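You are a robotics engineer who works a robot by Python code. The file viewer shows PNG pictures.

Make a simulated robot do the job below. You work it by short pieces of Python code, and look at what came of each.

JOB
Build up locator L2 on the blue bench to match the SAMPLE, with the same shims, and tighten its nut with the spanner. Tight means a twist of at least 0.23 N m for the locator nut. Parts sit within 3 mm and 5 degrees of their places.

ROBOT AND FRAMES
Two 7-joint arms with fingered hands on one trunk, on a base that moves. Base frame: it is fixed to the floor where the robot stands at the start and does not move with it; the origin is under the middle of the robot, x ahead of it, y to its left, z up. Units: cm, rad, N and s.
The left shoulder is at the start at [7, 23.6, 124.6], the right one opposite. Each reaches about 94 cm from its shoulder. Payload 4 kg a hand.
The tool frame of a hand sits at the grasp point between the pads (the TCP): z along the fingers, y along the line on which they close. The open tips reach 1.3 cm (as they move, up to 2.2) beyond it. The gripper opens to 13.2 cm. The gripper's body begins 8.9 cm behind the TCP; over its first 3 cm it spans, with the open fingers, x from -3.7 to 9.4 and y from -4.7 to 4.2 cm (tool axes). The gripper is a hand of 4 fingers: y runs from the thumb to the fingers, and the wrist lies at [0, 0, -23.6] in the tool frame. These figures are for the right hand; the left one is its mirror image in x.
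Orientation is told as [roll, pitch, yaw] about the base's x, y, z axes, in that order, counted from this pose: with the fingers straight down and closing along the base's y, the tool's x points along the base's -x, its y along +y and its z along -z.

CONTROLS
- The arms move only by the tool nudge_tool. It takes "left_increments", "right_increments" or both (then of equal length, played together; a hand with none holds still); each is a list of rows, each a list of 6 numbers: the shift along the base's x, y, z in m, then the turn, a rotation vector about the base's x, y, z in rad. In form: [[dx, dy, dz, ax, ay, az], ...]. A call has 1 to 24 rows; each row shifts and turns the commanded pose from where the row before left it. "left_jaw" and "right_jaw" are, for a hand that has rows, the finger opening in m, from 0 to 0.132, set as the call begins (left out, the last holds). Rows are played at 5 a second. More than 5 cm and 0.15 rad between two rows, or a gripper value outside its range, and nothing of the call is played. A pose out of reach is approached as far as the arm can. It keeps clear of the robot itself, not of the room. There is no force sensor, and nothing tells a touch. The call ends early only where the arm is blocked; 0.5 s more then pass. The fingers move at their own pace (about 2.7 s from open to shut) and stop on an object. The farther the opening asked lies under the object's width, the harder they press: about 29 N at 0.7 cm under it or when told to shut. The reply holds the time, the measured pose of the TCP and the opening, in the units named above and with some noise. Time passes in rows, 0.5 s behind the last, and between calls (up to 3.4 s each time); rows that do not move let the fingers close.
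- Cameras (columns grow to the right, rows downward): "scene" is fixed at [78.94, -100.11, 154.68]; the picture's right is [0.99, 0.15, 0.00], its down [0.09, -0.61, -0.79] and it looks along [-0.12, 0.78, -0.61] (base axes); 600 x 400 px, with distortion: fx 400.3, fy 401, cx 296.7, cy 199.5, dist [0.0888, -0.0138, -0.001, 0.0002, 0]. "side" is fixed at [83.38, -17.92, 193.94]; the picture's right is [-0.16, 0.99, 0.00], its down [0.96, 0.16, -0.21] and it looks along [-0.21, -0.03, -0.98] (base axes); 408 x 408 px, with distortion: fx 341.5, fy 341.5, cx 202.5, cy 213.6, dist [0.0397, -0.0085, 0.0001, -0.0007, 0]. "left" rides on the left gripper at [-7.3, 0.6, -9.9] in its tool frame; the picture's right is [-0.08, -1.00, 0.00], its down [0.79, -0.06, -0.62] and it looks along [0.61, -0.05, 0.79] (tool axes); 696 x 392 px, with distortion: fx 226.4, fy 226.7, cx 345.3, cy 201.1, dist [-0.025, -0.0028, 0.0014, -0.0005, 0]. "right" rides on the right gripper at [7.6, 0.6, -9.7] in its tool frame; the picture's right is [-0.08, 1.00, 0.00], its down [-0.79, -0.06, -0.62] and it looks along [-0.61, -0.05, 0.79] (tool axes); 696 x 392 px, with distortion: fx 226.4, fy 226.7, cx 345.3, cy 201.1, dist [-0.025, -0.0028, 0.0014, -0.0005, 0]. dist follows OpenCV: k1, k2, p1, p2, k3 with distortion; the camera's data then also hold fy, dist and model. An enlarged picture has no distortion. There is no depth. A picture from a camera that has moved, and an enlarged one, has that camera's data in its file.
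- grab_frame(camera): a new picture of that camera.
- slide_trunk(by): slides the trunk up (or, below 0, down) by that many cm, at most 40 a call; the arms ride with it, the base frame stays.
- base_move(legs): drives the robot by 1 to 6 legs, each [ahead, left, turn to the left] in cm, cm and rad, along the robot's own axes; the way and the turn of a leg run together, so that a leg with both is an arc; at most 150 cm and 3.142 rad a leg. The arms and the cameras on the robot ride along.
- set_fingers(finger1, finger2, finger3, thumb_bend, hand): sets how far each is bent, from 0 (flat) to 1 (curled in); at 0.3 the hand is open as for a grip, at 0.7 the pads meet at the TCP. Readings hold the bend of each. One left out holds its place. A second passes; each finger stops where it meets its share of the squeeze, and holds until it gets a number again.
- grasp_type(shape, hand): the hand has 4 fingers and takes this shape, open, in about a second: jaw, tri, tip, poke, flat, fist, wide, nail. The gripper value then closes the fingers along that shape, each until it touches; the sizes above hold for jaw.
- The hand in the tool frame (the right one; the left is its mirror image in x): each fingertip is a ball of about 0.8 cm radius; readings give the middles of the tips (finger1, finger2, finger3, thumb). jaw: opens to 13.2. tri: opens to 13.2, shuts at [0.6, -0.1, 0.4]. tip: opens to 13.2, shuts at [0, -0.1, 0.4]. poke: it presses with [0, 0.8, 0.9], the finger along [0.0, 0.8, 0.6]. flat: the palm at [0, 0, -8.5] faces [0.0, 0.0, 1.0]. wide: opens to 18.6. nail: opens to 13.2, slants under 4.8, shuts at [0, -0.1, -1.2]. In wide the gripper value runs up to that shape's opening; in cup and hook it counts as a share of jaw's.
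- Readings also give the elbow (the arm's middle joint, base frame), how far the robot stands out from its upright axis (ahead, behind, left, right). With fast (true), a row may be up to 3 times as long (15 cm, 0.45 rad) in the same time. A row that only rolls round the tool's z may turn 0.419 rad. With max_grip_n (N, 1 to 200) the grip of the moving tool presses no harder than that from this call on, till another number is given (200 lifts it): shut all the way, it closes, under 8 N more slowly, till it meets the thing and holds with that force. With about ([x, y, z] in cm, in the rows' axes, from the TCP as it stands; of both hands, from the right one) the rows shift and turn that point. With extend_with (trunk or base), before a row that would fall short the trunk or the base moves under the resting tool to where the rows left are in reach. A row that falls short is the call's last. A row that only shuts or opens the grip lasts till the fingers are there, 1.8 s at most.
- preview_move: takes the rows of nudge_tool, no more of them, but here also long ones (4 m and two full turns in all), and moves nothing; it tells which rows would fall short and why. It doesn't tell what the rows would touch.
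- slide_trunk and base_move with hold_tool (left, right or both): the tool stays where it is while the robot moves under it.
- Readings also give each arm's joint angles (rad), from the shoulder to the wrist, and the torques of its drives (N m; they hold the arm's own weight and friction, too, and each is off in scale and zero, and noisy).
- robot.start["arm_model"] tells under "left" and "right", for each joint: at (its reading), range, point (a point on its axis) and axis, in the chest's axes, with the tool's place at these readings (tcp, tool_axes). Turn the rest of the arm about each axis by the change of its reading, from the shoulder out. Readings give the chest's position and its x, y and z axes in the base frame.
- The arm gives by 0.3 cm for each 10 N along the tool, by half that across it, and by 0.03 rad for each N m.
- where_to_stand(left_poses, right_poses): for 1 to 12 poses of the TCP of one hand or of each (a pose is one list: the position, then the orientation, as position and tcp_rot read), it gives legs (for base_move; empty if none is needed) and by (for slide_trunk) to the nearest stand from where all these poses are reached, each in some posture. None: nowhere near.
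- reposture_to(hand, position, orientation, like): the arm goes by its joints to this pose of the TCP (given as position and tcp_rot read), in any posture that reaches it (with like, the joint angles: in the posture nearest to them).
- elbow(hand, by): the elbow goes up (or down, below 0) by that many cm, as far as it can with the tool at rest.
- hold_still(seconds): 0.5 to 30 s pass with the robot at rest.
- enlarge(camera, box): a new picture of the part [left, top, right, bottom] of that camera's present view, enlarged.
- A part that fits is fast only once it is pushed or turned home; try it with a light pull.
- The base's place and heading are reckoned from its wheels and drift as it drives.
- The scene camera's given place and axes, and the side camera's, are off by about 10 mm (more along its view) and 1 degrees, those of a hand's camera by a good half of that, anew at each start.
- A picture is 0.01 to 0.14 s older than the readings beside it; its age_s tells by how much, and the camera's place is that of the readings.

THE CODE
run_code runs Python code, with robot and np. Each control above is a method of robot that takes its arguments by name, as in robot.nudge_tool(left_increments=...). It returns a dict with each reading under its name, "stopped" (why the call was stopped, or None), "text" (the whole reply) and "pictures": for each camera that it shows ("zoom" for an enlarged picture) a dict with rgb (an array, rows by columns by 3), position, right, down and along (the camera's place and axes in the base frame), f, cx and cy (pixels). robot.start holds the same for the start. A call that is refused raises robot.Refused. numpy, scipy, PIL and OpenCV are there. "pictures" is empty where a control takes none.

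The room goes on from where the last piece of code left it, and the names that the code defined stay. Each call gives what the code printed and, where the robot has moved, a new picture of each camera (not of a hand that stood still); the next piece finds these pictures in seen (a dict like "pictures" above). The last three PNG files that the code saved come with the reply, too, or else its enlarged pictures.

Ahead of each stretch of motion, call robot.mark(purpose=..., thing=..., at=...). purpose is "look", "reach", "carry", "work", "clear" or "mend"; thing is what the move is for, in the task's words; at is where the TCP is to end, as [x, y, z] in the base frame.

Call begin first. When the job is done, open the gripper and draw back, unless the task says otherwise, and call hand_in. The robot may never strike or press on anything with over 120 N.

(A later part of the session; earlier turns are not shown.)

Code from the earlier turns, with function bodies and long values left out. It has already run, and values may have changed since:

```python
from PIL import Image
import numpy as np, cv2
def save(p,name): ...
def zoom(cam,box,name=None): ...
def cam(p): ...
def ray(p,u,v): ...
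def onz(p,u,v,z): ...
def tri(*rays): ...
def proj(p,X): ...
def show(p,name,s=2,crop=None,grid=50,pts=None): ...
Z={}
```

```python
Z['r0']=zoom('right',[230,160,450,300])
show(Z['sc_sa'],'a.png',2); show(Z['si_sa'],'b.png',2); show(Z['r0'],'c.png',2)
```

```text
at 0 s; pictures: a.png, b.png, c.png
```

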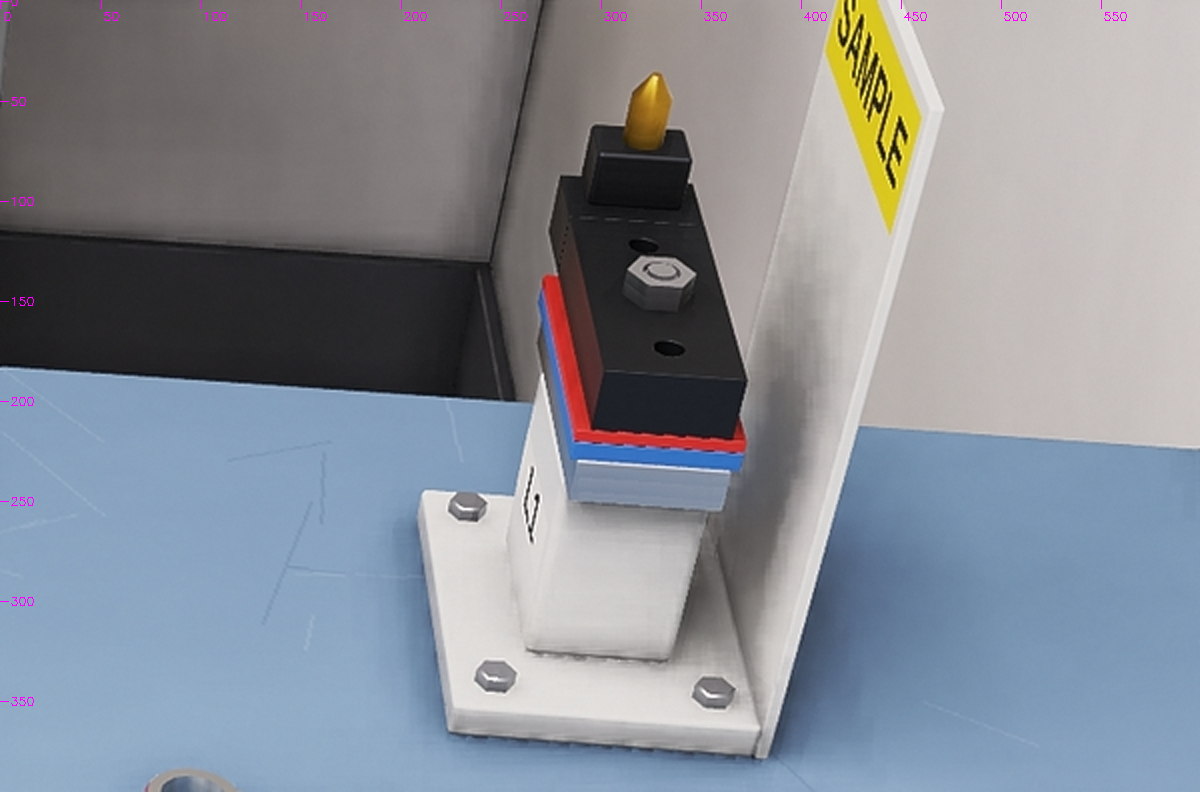

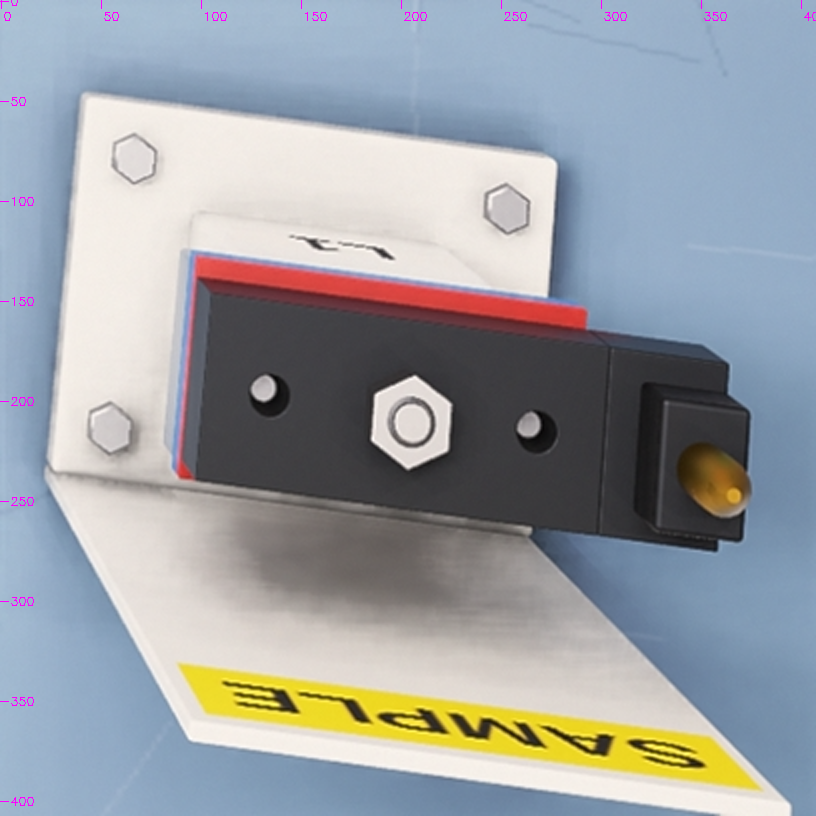

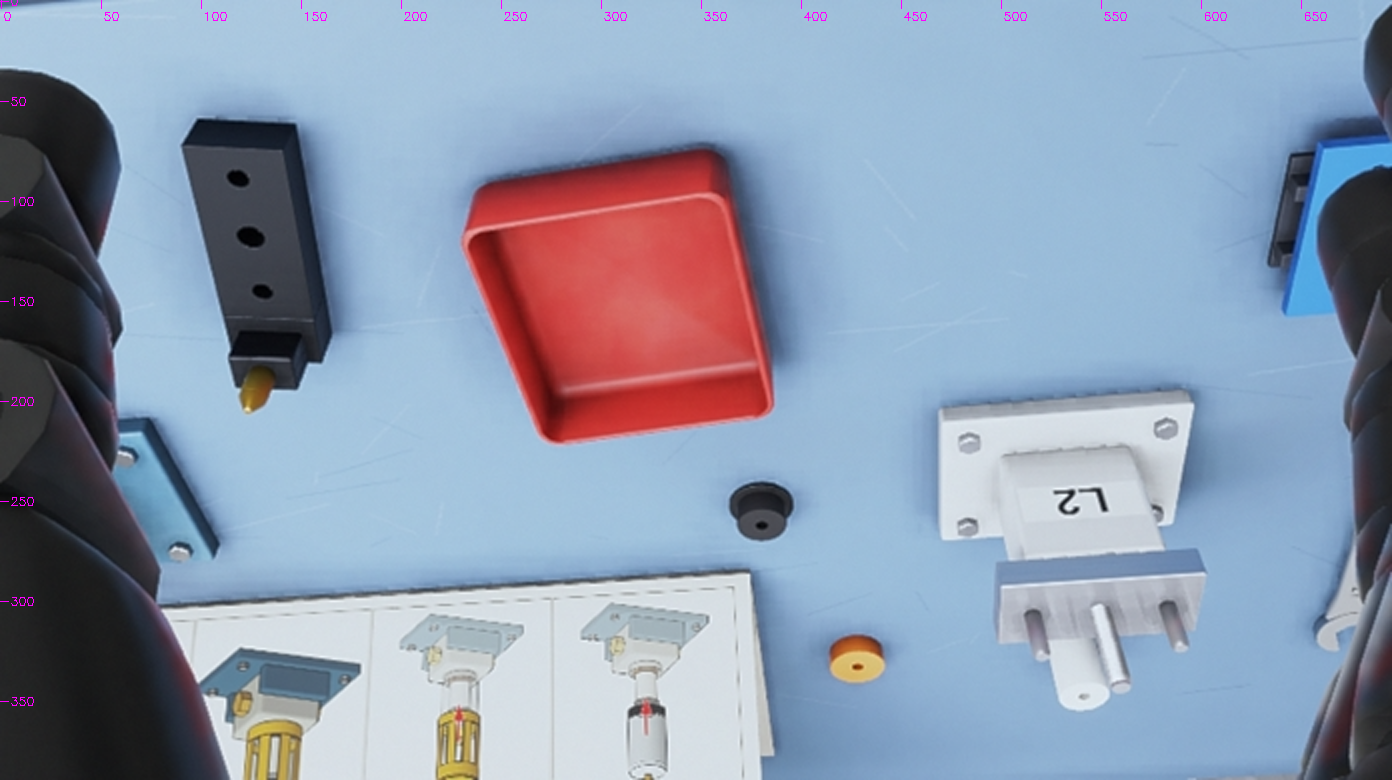

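```python
from scipy.optimize import least_squares
from scipy.spatial.transform import Rotation as Rot
OBS=[]
def add(name,**kw):
    for k,(X,Y) in kw.items(): OBS.append((name,k,(X+.5)/2-.5,(Y+.5)/2-.5))
add('stud',sc_L2=(658,100),si_L2=(379,450),r0=(1121,687))
add('dA',sc_L2=(656,262),si_L2=(253,426),r0=(1042,655))
add('dB',sc_L2=(635,77),si_L2=(514,460),r0=(1181,647))
add('p00',sc_L2=(531,388),si_L2=(215,316),r0=(998,585))
add('p10',sc_L2=(754,408),si_L2=(186,507),r0=(999,642))
add('p01',sc_L2=(508,114),si_L2=(592,365),r0=(1206,572))
add('p11',sc_L2=(720,128),si_L2=(567,556))
add('b00',sc_L2=(428,664),si_L2=(241,260),r0=(969,444))
add('b10',sc_L2=(746,692),si_L2=(202,524),r0=(967,528))
add('b01',sc_L2=(413,367),si_L2=(611,309),r0=(1166,430))
for n,a,b,k in [('blue',[(511,610),(638,621),(765,631)],[(219,304),(206,421),(193,539)],'si_sh1'),('yel',[(533,431),(653,441),(774,450)],[(519,344),(507,461),(496,579)],'si_sh1'),('red',[(554,257),(668,265),(783,274)],[(261,336),(251,454),(241,573)],'si_sh2'),('grn',[(572,99),(681,107),(791,115)],[(566,375),(558,493),(550,613)],'si_sh2')]:
    for i in range(3): add(n+str(i),**{'sc_sh':a[i],k:b[i]})
add('nut',sc_sh=(315,346),si_sh1=(699,144))
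for n,a,b in zip(['01','11','00','10'],[(457,547),(831,577),(441,669),(826,700)],[(317,260),(279,610),(135,238),(95,586)]): add('bluec'+n,sc_sh=a,si_sh1=b)
for n,a,b in zip(['01','11','00','10'],[(505,205),(842,229),(491,304),(838,329)],[(359,291),(331,644),(173,267),(144,620)]): add('redc'+n,sc_sh=a,si_sh2=b)
for i,(a,b,c) in enumerate(zip([(310,284),(491,334),(674,384)],[(452,256),(411,364),(369,473)],[(238,178),(251,237),(262,291)])): add('blk%d'%i,sc_bl=a,si_bl=b,r0=c)
add('blkc01',sc_bl=(263,158),si_bl=(542,225),r0=(297,150))
add('blkc00',sc_bl=(182,367),si_bl=(403,182),r0=(182,145))
add('blkb00',sc_bl=(186,437),r0=(197,119))
add('blkb01',si_bl=(567,239),r0=(296,124))
add('pin',sc_bl=(886,293),si_bl=(264,574),r0=(248,410))
add('ring',sc_sp=(207,336),si_sp=(407,97))
add('jaw1',sc_sp=(1008,357),si_sp=(419,767))
add('jaw0',sc_sp=(1046,403),si_sp=(355,779))
add('Snut',sc_sa=(661,270),si_sa=(411,422))
add('Spin',sc_sa=(656,74),si_sa=(734,495))
add('Sh0',sc_sa=(669,348),si_sa=(269,395)); add('Sh2',sc_sa=(643,245),si_sa=(536,431))
add('Sb00',sc_sa=(496,672),si_sa=(134,158)); add('Sb10',sc_sa=(714,688),si_sa=(110,428)); add('Sb01',sc_sa=(468,503),si_sa=(507,209))
def camof(k): return 'scene' if k.startswith('sc') else 'side' if k.startswith('si') else 'right' if k.startswith('r') else 'left'
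def corr(p,c):
    R=np.stack([p['right'],p['down'],p['along']],1)
    U,_,Vt=np.linalg.svd(R); R=U@Vt
    q=dict(p); q['position']=np.array(p['position'])+R@c[:3]
    R2=R@Rot.from_rotvec(c[3:6]).as_matrix()
    q['right'],q['down'],q['along']=R2.T
    return q
LEVEL=[['dA','dB'],['p00','p10','p01','p11'],['b00','b10','b01','Sb00','Sb10','Sb01'],['blue0','blue1','blue2','bluec00','bluec01','bluec10','bluec11'],['red0','red1','red2','redc00','redc01','redc10','redc11'],['yel0','yel1','yel2'],['grn0','grn1','grn2'],['blk0','blk1','blk2','blkc00','blkc01'],['blkb00','blkb01'],['Sh0','Sh2']]
names=sorted({o[0] for o in OBS})
X0={n:tri(*[ray(Z[k],u,v) for m,k,u,v in OBS if m==n])[0] for n in names}
cams=['scene','side','right']
def res(x):
    C={c:x[6*i:6*i+6] for i,c in enumerate(cams)}; P=dict(zip(names,x[18:].reshape(-1,3)))
    Q={k:corr(Z[k],C[camof(k)]) for k in {o[1] for o in OBS}}
    r=[]
    for n,k,u,v in OBS: r+=list((proj(Q[k],P[n])[0]-[u,v])/0.7)
    for c in cams:
        s=0.55 if c=='right' else 1
        r+=list(C[c][:3]/(np.array([.6,.6,1.])*s))+list(C[c][3:]/(0.011*s))
    for L in LEVEL:
        zz=np.array([P[n][2] for n in L]); r+=list((zz-zz.mean())/0.02)
    return np.array(r)
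x0=np.concatenate([np.zeros(18)]+[X0[n] for n in names])
s=least_squares(res,x0)
P=dict(zip(names,s.x[18:].reshape(-1,3))); C={c:s.x[6*i:6*i+6] for i,c in enumerate(cams)}
np.set_printoptions(precision=3,suppress=True,linewidth=160)
print(s.cost,C)
for n in names: print(n,P[n],X0[n])
print(np.abs(s.fun[:2*len(OBS)]).max())
```

```text
53.706236867674896 {'scene': array([-0.565,  0.111, -1.027, -0.001,  0.004, -0.002]), 'side': array([ 0.292,  0.511,  1.246, -0.009,  0.003,  0.007]), 'right': array([ 0.03 ,  0.111, -0.195, -0.002,  0.011, -0.001])}
Sb00 [97.256  0.913 85.95 ] [96.512  0.543 86.331]
Sb01 [97.031 10.332 85.949] [96.266 10.067 86.18 ]
Sb10 [103.663   1.08   85.949] [102.905   0.768  86.257]
Sh0 [100.454   2.692  96.443] [99.799  2.456 96.56 ]
Sh2 [100.297   8.702  96.445] [99.63   8.54  96.497]
Snut [100.377   5.704  97.288] [99.722  5.512 97.358]
Spin [100.227  11.929 100.453] [ 99.592  11.864 100.39 ]
b00 [ 87.947 -27.379  85.95 ] [ 87.256 -28.021  86.51 ]
b01 [ 87.712 -17.948  85.95 ] [ 87.023 -18.636  86.424]
b10 [ 94.38  -27.22   85.952] [ 93.661 -27.836  86.45 ]
blk0 [ 69.191 -57.5    86.386] [ 68.742 -57.839  87.407]
blk1 [ 72.179 -57.931  86.381] [ 71.701 -58.266  87.373]
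blk2 [ 75.148 -58.365  86.381] [ 74.636 -58.707  87.345]
blkb00 [ 67.469 -59.295  84.504] [ 67.274 -59.267  85.057]
blkb01 [ 68.015 -55.303  84.502] [ 67.184 -55.848  85.369]
blkc00 [ 67.457 -59.232  86.379] [ 67.035 -59.532  87.406]
blkc01 [ 68.03  -55.26   86.358] [ 67.612 -55.511  87.257]
blue0 [ 72.708 -11.697  86.38 ] [ 72.145 -12.362  87.286]
blue1 [ 75.727 -11.627  86.375] [ 75.138 -12.259  87.212]
blue2 [ 78.731 -11.545  86.374] [ 78.121 -12.153  87.166]
bluec00 [ 71.325 -14.115  86.368] [ 70.783 -14.764  87.248]
bluec01 [71.182 -9.362 86.373] [ 70.612 -10.003  87.212]
bluec10 [ 80.28  -13.874  86.364] [ 79.669 -14.457  87.112]
bluec11 [80.172 -9.147 86.369] [79.538 -9.717 87.069]
dA [ 91.142 -25.59   95.582] [ 90.524 -26.193  95.876]
dB [ 90.986 -19.579  95.587] [ 90.367 -20.196  95.847]
grn0 [72.125 11.774 86.29 ] [71.41  11.304 86.815]
grn1 [75.134 11.844 86.287] [74.406 11.41  86.755]
grn2 [78.157 11.918 86.285] [77.419 11.52  86.695]
jaw0 [108.362  -5.003  84.987] [107.585  -5.34   85.375]
jaw1 [107.754  -3.114  84.889] [106.977  -3.44   85.255]
nut [66.486  0.256 85.248] [65.873 -0.355 86.008]
p00 [ 89.007 -27.112  93.337] [ 88.374 -27.768  93.734]
p01 [ 88.764 -18.176  93.331] [ 88.138 -18.811  93.641]
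p10 [ 93.326 -27.     93.333] [ 92.686 -27.586  93.694]
p11 [ 93.117 -18.072  93.344] [ 92.484 -18.608  93.969]
pin [ 78.319 -58.844  90.353] [ 77.818 -59.19   91.185]
red0 [72.328  3.957 86.185] [71.662  3.413 86.82 ]
red1 [75.34   4.029 86.185] [74.66   3.506 86.787]
red2 [78.354  4.095 86.183] [77.659  3.606 86.724]
redc00 [70.91   1.516 86.182] [70.265  0.951 86.852]
redc01 [70.797  6.32  86.18 ] [70.119  5.804 86.765]
redc10 [79.894  1.781 86.179] [79.205  1.299 86.704]
redc11 [79.779  6.533 86.18 ] [79.065  6.091 86.647]
ring [88.271 -6.122 85.526] [87.576 -6.625 86.122]
stud [ 91.076 -22.577  97.282] [ 90.477 -23.19   97.541]
yel0 [72.516 -3.89  86.104] [71.899 -4.492 86.851]
yel1 [75.53  -3.834 86.101] [74.893 -4.405 86.789]
yel2 [78.541 -3.747 86.1  ] [77.887 -4.293 86.743]
7.0877359145623995
at 0 s; pictures: none, as the robot has not moved
```

```python
S0=robot.start
AM=S0['arm_model']
def Rrpy(rpy):
    return Rot.from_euler('xyz',rpy).as_matrix()@np.diag([-1.,1,-1])
def rpyof(R): return Rot.from_matrix(R@np.diag([-1.,1,-1])).as_euler('xyz')
def fk(h,q,allpts=False):
    m=AM[h]; R=np.eye(3); t=np.zeros(3); pts=[]
    for i in range(7):
        a=np.array(m['axis'][i]); a=a/np.linalg.norm(a); p=np.array(m['point'][i])
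        pts.append(R@p+t)
        Ri=Rot.from_rotvec(a*(q[i]-m['at'][i])).as_matrix()
        t=t+R@(p-Ri@p); R=R@Ri
    T=R@np.array(m['tcp'])+t; Rt=R@np.array(m['tool_axes']).T
    return (T,Rt,np.array(pts)) if allpts else (T,Rt)
def ik(h,pos,R,q0,chest,w=0.02):
    lo,hi=np.array(AM[h]['range']).T
    def f(q):
        T,Rt=fk(h,q)
        return np.concatenate([(T+chest-pos),30*Rot.from_matrix(Rt@R.T).as_rotvec(),w*(q-q0)])
    s=least_squares(f,np.clip(q0,lo+1e-4,hi-1e-4),bounds=(lo,hi))
    return s.x,np.linalg.norm(s.fun[:6])
for h in('left','right'):
    pts=np.array(AM[h]['point']); print(h,np.linalg.norm(np.diff(pts,axis=0),axis=1), np.linalg.norm(pts[3]-pts[1]),np.linalg.norm(pts[5]-pts[3]))
sp=corr(S0['pictures']['side'],C['side']); scp=corr(S0['pictures']['scene'],C['scene'])
print([onz(sp,u,v,84.4) for u,v in [(0,189),(163,208),(325,229),(318,400)]])
print([onz(sp,u,v,3) for u,v in [(270,192),(232,187),(207,150),(309,124)]])
pi=np.pi
L=[[75.7,-11.6,86.6,0,0,pi/2],[75.3,4,86.6,0,0,pi/2],[91,-22.6,94,0,0,pi],[91,-22.6,106,0,0,pi],[66.5,.3,86,0,0,pi/2],[98.5,-5,86,0,0,pi],[98.5,-5,104,0,0,pi],[85,-31,98,0,0,-2.2],[82,-17,98,0,0,2.6]]
Rr=[[73,-58,86,0,0,-.14],[91,-22.6,95,0,0,1.6],[91,-22.6,106,0,0,1.6]]
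print(robot.where_to_stand(left_poses=L,right_poses=Rr)['text'])
Z['hR']=zoom('scene',[130,40,250,180]); Z['hS']=zoom('side',[90,50,200,160])
show(Z['hR'],'a.png',2,grid=0); show(Z['hS'],'b.png',2,grid=0)
```

```text
left [ 7.33  10.417 24.518 28.193  7.851  5.5  ] 34.87537956782693 30.083254478197667
right [ 7.33  10.413 24.522 28.196  7.841  5.5  ] 34.875568812565625 31.8748019601691
[array([ 62.892, -87.062,  84.4  ]), array([ 61.088, -33.92 ,  84.4  ]), array([59.993, 18.493, 84.4  ]), array([109.942,  20.107,  84.4  ])]
[array([25.555, 12.909,  3.   ]), array([25.901, -9.057,  3.   ]), array([  5.683, -26.688,   3.   ]), array([-19.749,  31.091,   3.   ])]
legs: [[37.5, -15.0, 0.0]]
by: 0.0
at 0 s; pictures: scene, side, a.png, b.png
```

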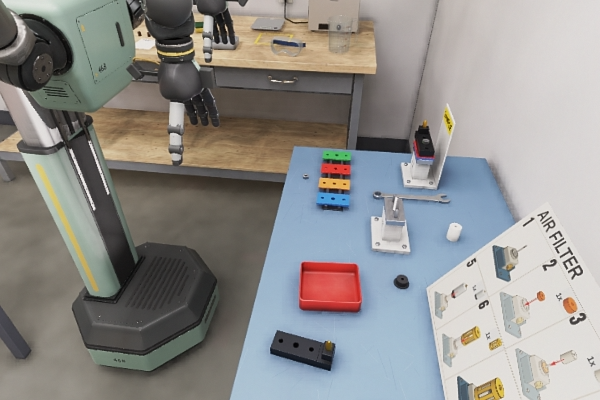

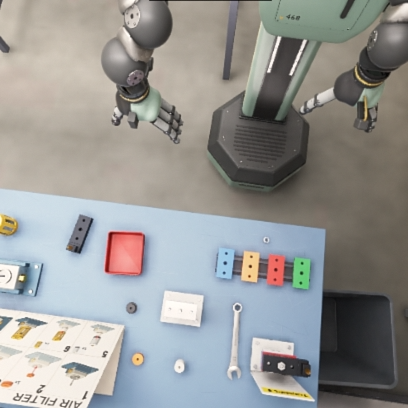

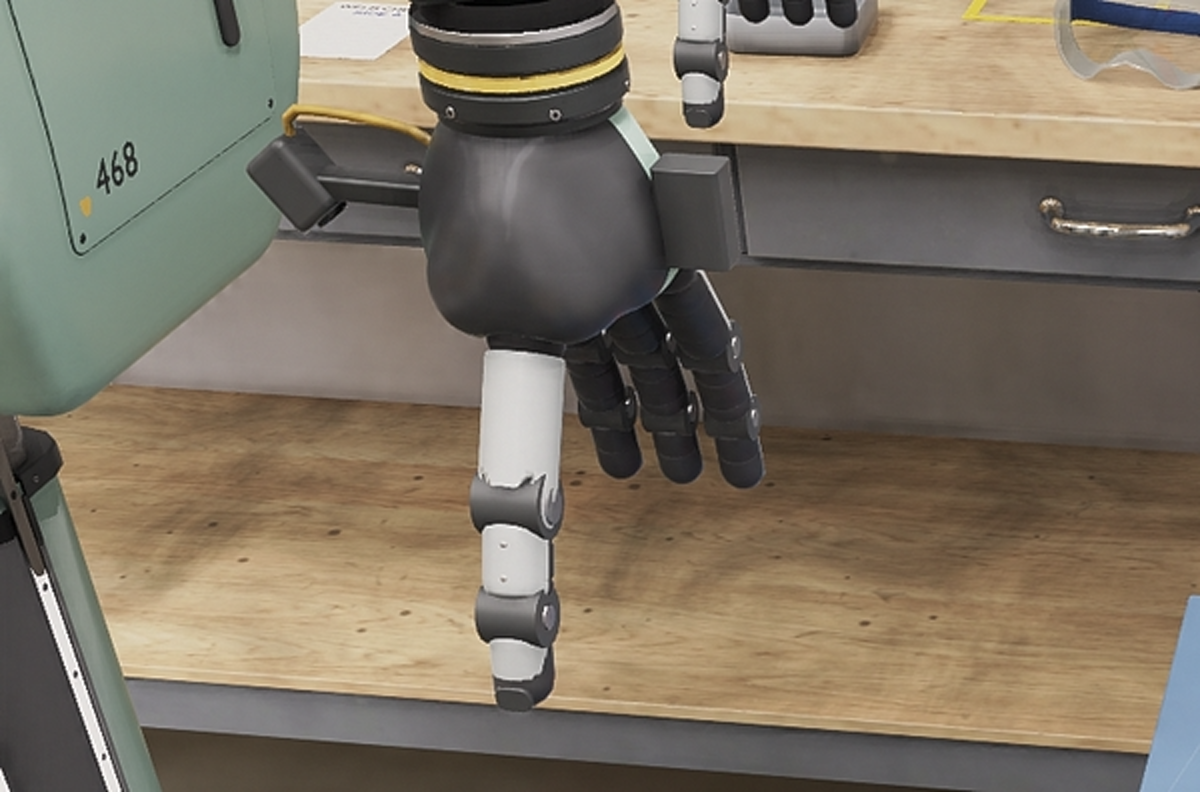

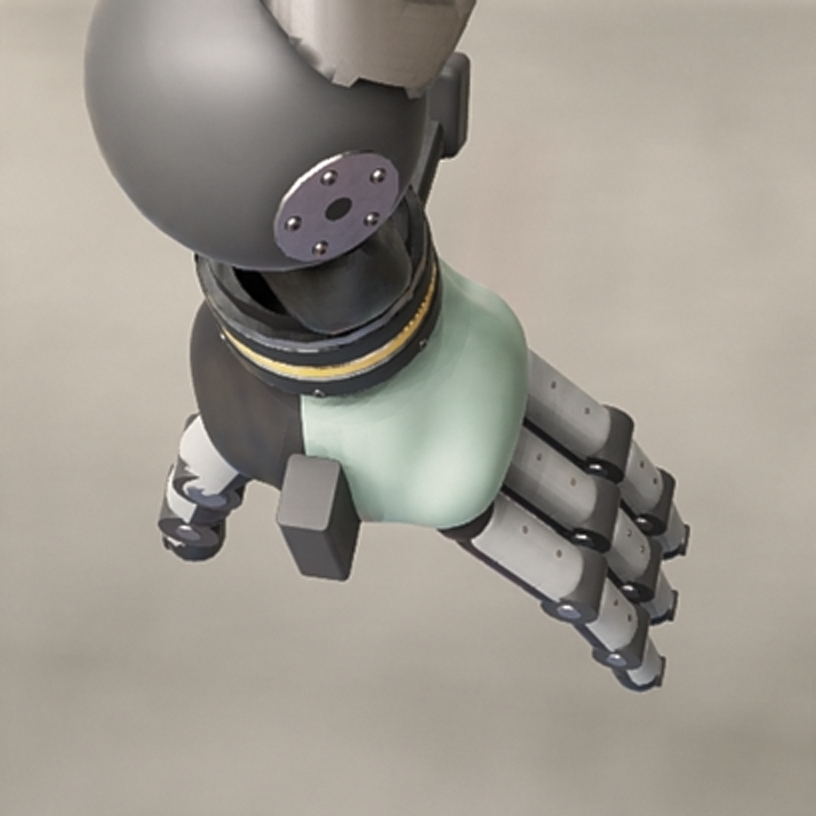

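```python
def Rz(a): return Rot.from_euler('z',a).as_matrix()
def sim(h,base,poses,q=None):
    q=np.array(AM[h]['at']) if q is None else q
    Rb=Rz(base[2]); tb=np.array([base[0]+.5,base[1]-.3,124.53])
    T,R=fk(h,q); cur=np.concatenate([Rb@T+tb,[base[2]]])
    print(h,'start',cur)
    for p in poses:
        p=np.array(p,float); n=int(max(np.linalg.norm(p[:3]-cur[:3])/5,abs(p[3]-cur[3])/.3))+1
        for i in range(1,n+1):
            c=cur+(p-cur)*i/n
            q,e=ik(h,Rb.T@(c[:3]-tb),Rb.T@Rrpy([0,0,c[3]]),q,np.zeros(3))
        cur=p
        print('  ',p,q,round(e,2),'elb',Rb@fk(h,q,True)[2][3]+tb)
for base in [(33,-16,-.22),(35,-20,0)]:
    print(base)
    sim('left',base,[[75.7,-11.6,86.6,pi/2],[91,-22.6,104,pi],[91,-22.6,94,pi],[75.3,4,86.6,pi/2],[66.5,.3,86,pi/2],[91,-22.6,98,pi/2],[98.5,-5,86,pi],[85,-31,98,4.1],[82,-17,98,2.6]])
    sim('right',base,[[73,-58,86,-.14],[91,-22.6,106,1.6],[91,-22.6,95,1.6]])
```

```text
(33, -16, -0.22)
left start [ 73.858 -18.429 120.22   -0.22 ]
   [ 75.7   -11.6    86.6     1.571] [ 1.733  0.565 -2.007  2.144 -1.204 -0.066  0.185] 0.0 elb [ 78.592  14.46  128.295]
   [ 91.    -22.6   104.      3.142] [ 1.942  0.225 -1.841  1.376 -1.466  0.392  1.342] 0.0 elb [ 77.854   2.94  136.395]
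   [ 91.    -22.6    94.      3.142] [ 1.782  0.231 -1.9    1.396 -1.331  0.253  1.382] 0.0 elb [ 79.345   2.874 130.885]
   [75.3    4.    86.6    1.571] [ 1.88   1.055 -2.214  2.304 -1.193 -0.127 -0.176] 0.0 elb [ 69.958  29.493 128.67 ]
   [66.5    0.3   86.     1.571] [ 1.406  0.999 -1.733  2.513 -1.466 -0.281  0.156] 0.69 elb [ 71.68   27.61  120.566]
   [ 91.    -22.6    98.      1.571] [ 1.786  0.245 -1.774  1.377 -1.466  0.236 -0.228] 0.0 elb [ 79.276   3.274 131.381]
   [98.5   -5.    86.     3.142] [ 1.524  0.573 -1.735  1.25  -1.382  0.023  0.902] 0.0 elb [ 78.749  14.454 122.678]
   [ 85.  -31.   98.    4.1] [ 1.779  0.051 -1.735  1.363 -1.466  0.238  2.485] 0.0 elb [ 78.204  -3.405 131.369]
   [ 82.  -17.   98.    2.6] [ 1.9    0.455 -1.845  1.911 -1.355  0.239  1.119] 0.0 elb [ 78.158  10.815 134.353]
right start [ 72.499 -62.586 117.71   -0.22 ]
   [ 73.   -58.    86.    -0.14] [-1.001  2.448  0.433  1.93  -0.743  0.174  0.976] 0.0 elb [ 54.342 -66.695 137.141]
   [ 91.  -22.6 106.    1.6] [-1.152  2.566  1.366  1.896 -1.108  0.28  -0.405] 15.9 elb [ 58.979 -62.755 136.639]
   [ 91.  -22.6  95.    1.6] [-1.152  2.566  1.124  1.951 -0.881  0.181 -0.404] 17.32 elb [ 59.103 -62.992 135.93 ]
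(35, -20, 0)
left start [ 75.35 -13.57 120.22   0.  ]
   [ 75.7   -11.6    86.6     1.571] [ 1.723  0.41  -1.983  2.081 -1.198 -0.041  0.062] 0.0 elb [ 74.93   14.579 128.413]
   [ 91.    -22.6   104.      3.142] [ 1.932  0.027 -1.805  1.278 -1.466  0.412  1.23 ] 0.0 elb [ 74.921   1.253 136.256]
   [ 91.    -22.6    94.      3.142] [ 1.77   0.031 -1.875  1.302 -1.337  0.273  1.273] 0.0 elb [ 76.426   1.426 130.609]
   [75.3    4.    86.6    1.571] [ 1.878  0.847 -2.212  2.21  -1.125 -0.069 -0.289] 0.0 elb [ 66.41   27.723 130.334]
   [66.5    0.3   86.     1.571] [ 1.826  0.766 -2.209  2.472 -1.133 -0.228  0.024] 0.0 elb [ 68.506  25.624 129.568]
   [ 91.    -22.6    98.      1.571] [ 1.94   0.007 -2.01   1.358 -1.221  0.454 -0.222] 0.0 elb [ 74.996   0.764 135.941]
   [98.5   -5.    86.     3.142] [ 1.627  0.299 -1.967  1.134 -1.248  0.208  0.858] 0.0 elb [ 76.191  10.828 125.358]
   [ 85.  -31.   98.    4.1] [ 1.781 -0.129 -1.711  1.304 -1.466  0.247  2.389] 0.0 elb [ 75.503  -4.195 131.316]
   [ 82.  -17.   98.    2.6] [ 1.9    0.28  -1.831  1.845 -1.326  0.263  1.013] 0.0 elb [ 74.743  10.063 134.95 ]
right start [ 83.66 -56.96 117.71   0.  ]
   [ 73.   -58.    86.    -0.14] [-0.78   2.141  0.228  2.193 -0.836 -0.006  1.051] 0.0 elb [ 57.886 -72.588 136.28 ]
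   [ 91.  -22.6 106.    1.6] [-1.152  2.566  1.381  1.86  -1.272  0.311 -0.261] 9.74 elb [ 70.489 -60.068 136.682]
   [ 91.  -22.6  95.    1.6] [-1.152  2.566  1.106  1.925 -0.992  0.206 -0.234] 11.01 elb [ 70.684 -60.302 135.876]
at 0 s; pictures: none, as the robot has not moved
```

```python
PL=[[75.7,-11.6,86.6,pi/2],[91,-22.6,106,pi],[91,-22.6,94,pi],[75.3,4,86.6,pi/2],[91,-22.6,104,pi],[73,-58,100,3.0],[73,-58,86,3.0],[91,-22.6,106,4.74],[91,-22.6,95,4.74],[66.5,.3,86,pi],[91,-22.6,98,4.74],[98.5,-5,86,pi],[98.5,-5,104,pi],[85,-31,98,4.1],[82,-17,98,2.6]]
for base in [(30,-28,-.45),(31,-29,-.3)]:
    print(base)
    sim('left',base,PL); sim('right',base,[])
```

```text
(30, -28, -0.45)
left start [ 69.31  -39.573 120.22   -0.45 ]
   [ 75.7   -11.6    86.6     1.571] [ 1.869  1.318 -2.177  2.338 -1.291 -0.162 -0.146] 0.0 elb [ 71.206  14.947 126.129]
   [ 91.    -22.6   106.      3.142] [ 2.201  0.829 -2.092  1.756 -1.466  0.399  1.288] 0.0 elb [ 76.44    2.177 138.35 ]
   [ 91.    -22.6    94.      3.142] [ 1.986  0.849 -2.155  1.783 -1.259  0.21   1.337] 0.0 elb [ 78.496   1.827 133.06 ]
   [75.3    4.    86.6    1.571] [ 1.825  1.862 -2.007  2.234 -1.466 -0.175 -0.742] 0.0 elb [ 55.579  23.714 121.395]
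   [ 91.    -22.6   104.      3.142] [-0.71   2.466  0.6    1.828 -1.077  0.53   1.412] 0.0 elb [ 73.89   -0.365 144.291]
   [ 73. -58. 100.   3.] [-1.152  2.566  1.275  2.048 -0.996  0.22   1.85 ] 16.1 elb [ 79.511  -7.473 136.288]
   [ 73. -58.  86.   3.] [-1.152  2.566  0.962  2.093 -0.714  0.07   1.786] 19.76 elb [ 79.799  -7.213 135.389]
   [ 91.   -22.6  106.     4.74] [-0.94   2.313  1.049  1.756 -1.466  0.399  2.886] 0.0 elb [ 76.43    2.186 138.348]
   [ 91.   -22.6   95.     4.74] [-1.136  2.291  0.992  1.786 -1.276  0.225  2.934] 0.0 elb [ 78.322   1.944 133.508]
   [66.5    0.3   86.     3.142] [ 1.8    1.952 -2.082  2.513 -1.466 -0.28   1.018] 0.5 elb [ 52.454  24.304 120.646]
   [ 91.   -22.6   98.     4.74] [ 1.909  0.894 -1.906  1.765 -1.466  0.194  2.894] 0.0 elb [ 78.471   2.821 131.606]
   [98.5   -5.    86.     3.142] [ 1.851  1.089 -2.25   1.446 -1.162  0.18   0.8  ] 0.0 elb [ 75.953   8.939 127.745]
   [ 98.5    -5.    104.      3.142] [ 2.333  1.03  -2.402  1.472 -1.466  0.376  0.754] 0.0 elb [ 73.496   9.065 136.506]
   [ 85.  -31.   98.    4.1] [ 2.026  0.676 -2.054  1.897 -1.284  0.275  2.582] 0.0 elb [ 79.146  -3.776 135.979]
   [ 82.  -17.   98.    2.6] [ 2.244  1.076 -2.24   2.195 -1.349  0.211  0.947] 0.0 elb [ 73.765   9.733 134.683]
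right start [ 57.92  -82.258 117.71   -0.45 ]
(31, -29, -0.3)
left start [ 71.559 -34.647 120.22   -0.3  ]
   [ 75.7   -11.6    86.6     1.571] [ 1.826  1.098 -2.14   2.275 -1.237 -0.125 -0.149] 0.0 elb [ 70.806  14.422 127.532]
   [ 91.    -22.6   106.      3.142] [ 2.096  0.647 -1.978  1.653 -1.466  0.406  1.241] 0.0 elb [ 75.247   1.454 138.298]
   [ 91.    -22.6    94.      3.142] [ 1.891  0.663 -2.04   1.681 -1.28   0.222  1.291] 0.0 elb [ 77.286   1.377 132.441]
   [75.3    4.    86.6    1.571] [ 2.045  1.627 -2.265  2.195 -1.408 -0.149 -0.706] 0.0 elb [ 56.395  24.205 122.954]
   [ 91.    -22.6   104.      3.142] [ 2.038  0.662 -1.948  1.662 -1.463  0.356  1.249] 0.0 elb [ 75.828   1.699 136.726]
   [ 73. -58. 100.   3.] [ 1.908 -0.267 -1.816  1.227 -1.365  0.421  1.655] 0.0 elb [ 70.954 -29.393 134.745]
   [ 73. -58.  86.   3.] [ 1.662 -0.309 -1.982  1.165 -1.197  0.253  1.661] 0.0 elb [ 71.646 -30.882 126.355]
   [ 91.   -22.6  106.     4.74] [ 2.096  0.647 -1.979  1.654 -1.466  0.406  2.84 ] 0.0 elb [ 75.243   1.467 138.298]
   [ 91.   -22.6   95.     4.74] [ 1.909  0.665 -2.034  1.685 -1.295  0.236  2.889] 0.0 elb [ 77.131   1.469 132.944]
   [66.5    0.3   86.     3.142] [ 1.956  1.707 -2.255  2.498 -1.43  -0.27   1.089] 0.0 elb [ 53.77   24.941 121.814]
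   [ 91.   -22.6   98.     4.74] [ 1.928  0.676 -1.965  1.681 -1.379  0.258  2.872] 0.0 elb [ 76.84    1.837 133.583]
   [98.5   -5.    86.     3.142] [ 1.887  0.814 -2.408  1.39  -1.011  0.315  0.874] 0.0 elb [ 75.581   6.768 130.271]
   [ 98.5    -5.    104.      3.142] [ 2.241  0.797 -2.404  1.41  -1.336  0.494  0.778] 0.0 elb [ 72.378   7.295 138.799]
   [ 85.  -31.   98.    4.1] [ 1.982  0.491 -2.002  1.803 -1.267  0.301  2.537] 0.0 elb [ 77.402  -4.201 136.197]
   [ 82.  -17.   98.    2.6] [ 2.191  0.858 -2.22   2.124 -1.236  0.254  0.936] 0.0 elb [ 72.262   8.662 137.354]
right start [ 66.675 -78.555 117.71   -0.3  ]
at 0 s; pictures: none, as the robot has not moved
```

```python
robot.mark(purpose='reach',thing='blue shim',at=[75.7,-11.6,86.6])
r=robot.base_move(legs=[[35,-22,0]])
print(r['text'])
last=r
```

```text
time_s: 3.1
left_position: [76.32, -16.3, 120.05]
left_tcp_rot: [0.005, 0.004, -0.011]
left_grip_width: 13.19
left_shape: jaw
left_bend: [0.3, 0.3, 0.3, 0.3]
left_fingertips: [[-2.31, 7.4, 0.59], [0.02, 7.48, 0.44], [2.31, 7.47, 0.52], [0.06, -7.53, 0.38]]
left_joint angles: [2.419, 0.394, -1.716, 1.948, -1.461, 0.794, -1.604]
left_joint torques: [12.83, 2.83, 6.01, -4.99, -0.01, -0.03, -0.02]
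left_elbow: [65.39, 11.28, 149.11]
right_position: [84.18, -59.84, 117.38]
right_tcp_rot: [0.002, 0.002, -0.01]
right_grip_width: 13.21
right_shape: jaw
right_bend: [0.3, 0.3, 0.3, 0.3]
right_fingertips: [[2.34, 7.38, 0.4], [0.01, 7.39, 0.5], [-2.33, 7.37, 0.5], [-0.03, -7.49, 0.36]]
right_joint angles: [-0.321, 2.517, 0.389, 1.789, -1.201, 0.826, 0.735]
right_joint torques: [14.85, 9.44, 7.43, -7.33, -0.05, 0.09, -0.02]
right_elbow: [53.89, -65.46, 151.0]
trunk travel left (down, up): [-72.5, 21.5]
robot x, y, heading: [35.83, -22.25, -0.009]
stands out: [54.5, 28.8, 40.2, 51.3]
chest position: [35.94, -22.49, 124.58]
chest axes: [[0.9999, -0.0103, -0.0038], [0.0103, 0.9999, 0.0013], [0.0037, -0.0014, 1.0]]
at 3 s; pictures: scene, right, left, side
```

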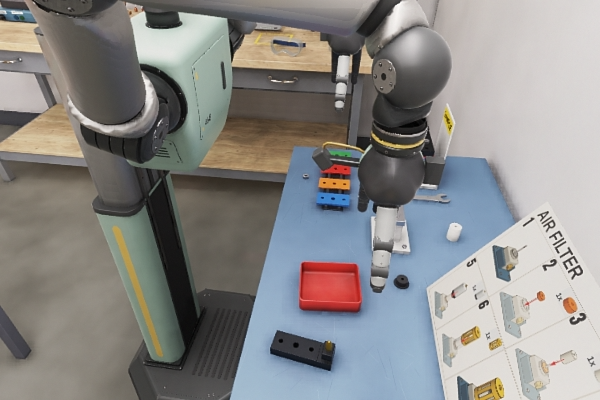

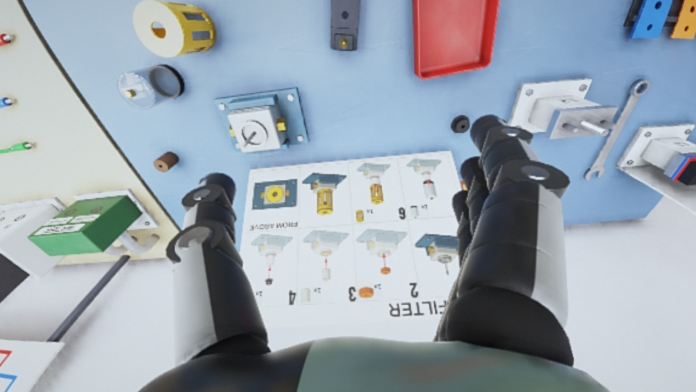

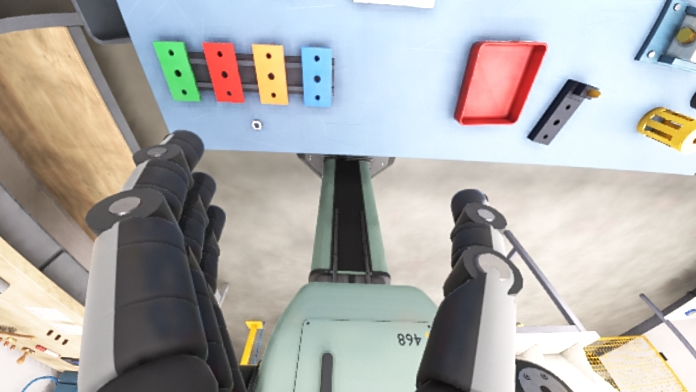

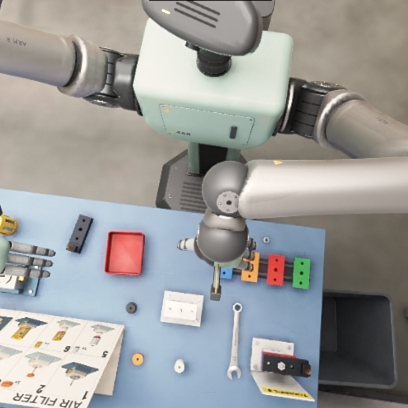

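```python
for i in range(4):
    g=robot.grab_frame(camera='left'); p=g['pictures']['left']; print(p['position'],p['along'],p['right'],[k for k in g.keys()] if i==0 else '')
Z['l1a']=zoom('left',[140,25,350,143]); Z['l1b']=zoom('left',[480,55,660,156]); Z['r1a']=zoom('right',[490,55,696,195])
show(Z['l1a'],'a.png',2); show(Z['l1b'],'b.png',2); show(Z['r1a'],'c.png',2)
for k in ('l1a','l1b','r1a'): print(Z[k]['position'],Z[k]['along'],Z[k]['f'])
```

```text
[ 83.55 -15.8  129.73] [-0.618 -0.04  -0.785] [ 0.069 -0.998 -0.003] ['stopped', 'text', 'taken', 'pictures']
[ 83.55 -15.8  129.73] [-0.618 -0.04  -0.785] [ 0.069 -0.998 -0.003] 
[ 83.55 -15.8  129.73] [-0.618 -0.04  -0.785] [ 0.069 -0.998 -0.003] 
[ 83.55 -15.8  129.73] [-0.618 -0.04  -0.785] [ 0.069 -0.998 -0.003] 
[ 83.55 -15.8  129.73] [-0.618 -0.04  -0.785] 693.9
[ 83.55 -15.8  129.73] [-0.618 -0.04  -0.785] 737.4
[ 76.56 -59.32 126.8 ] [ 0.612 -0.053 -0.789] 534.5
at 3 s; pictures: a.png, b.png, c.png
```

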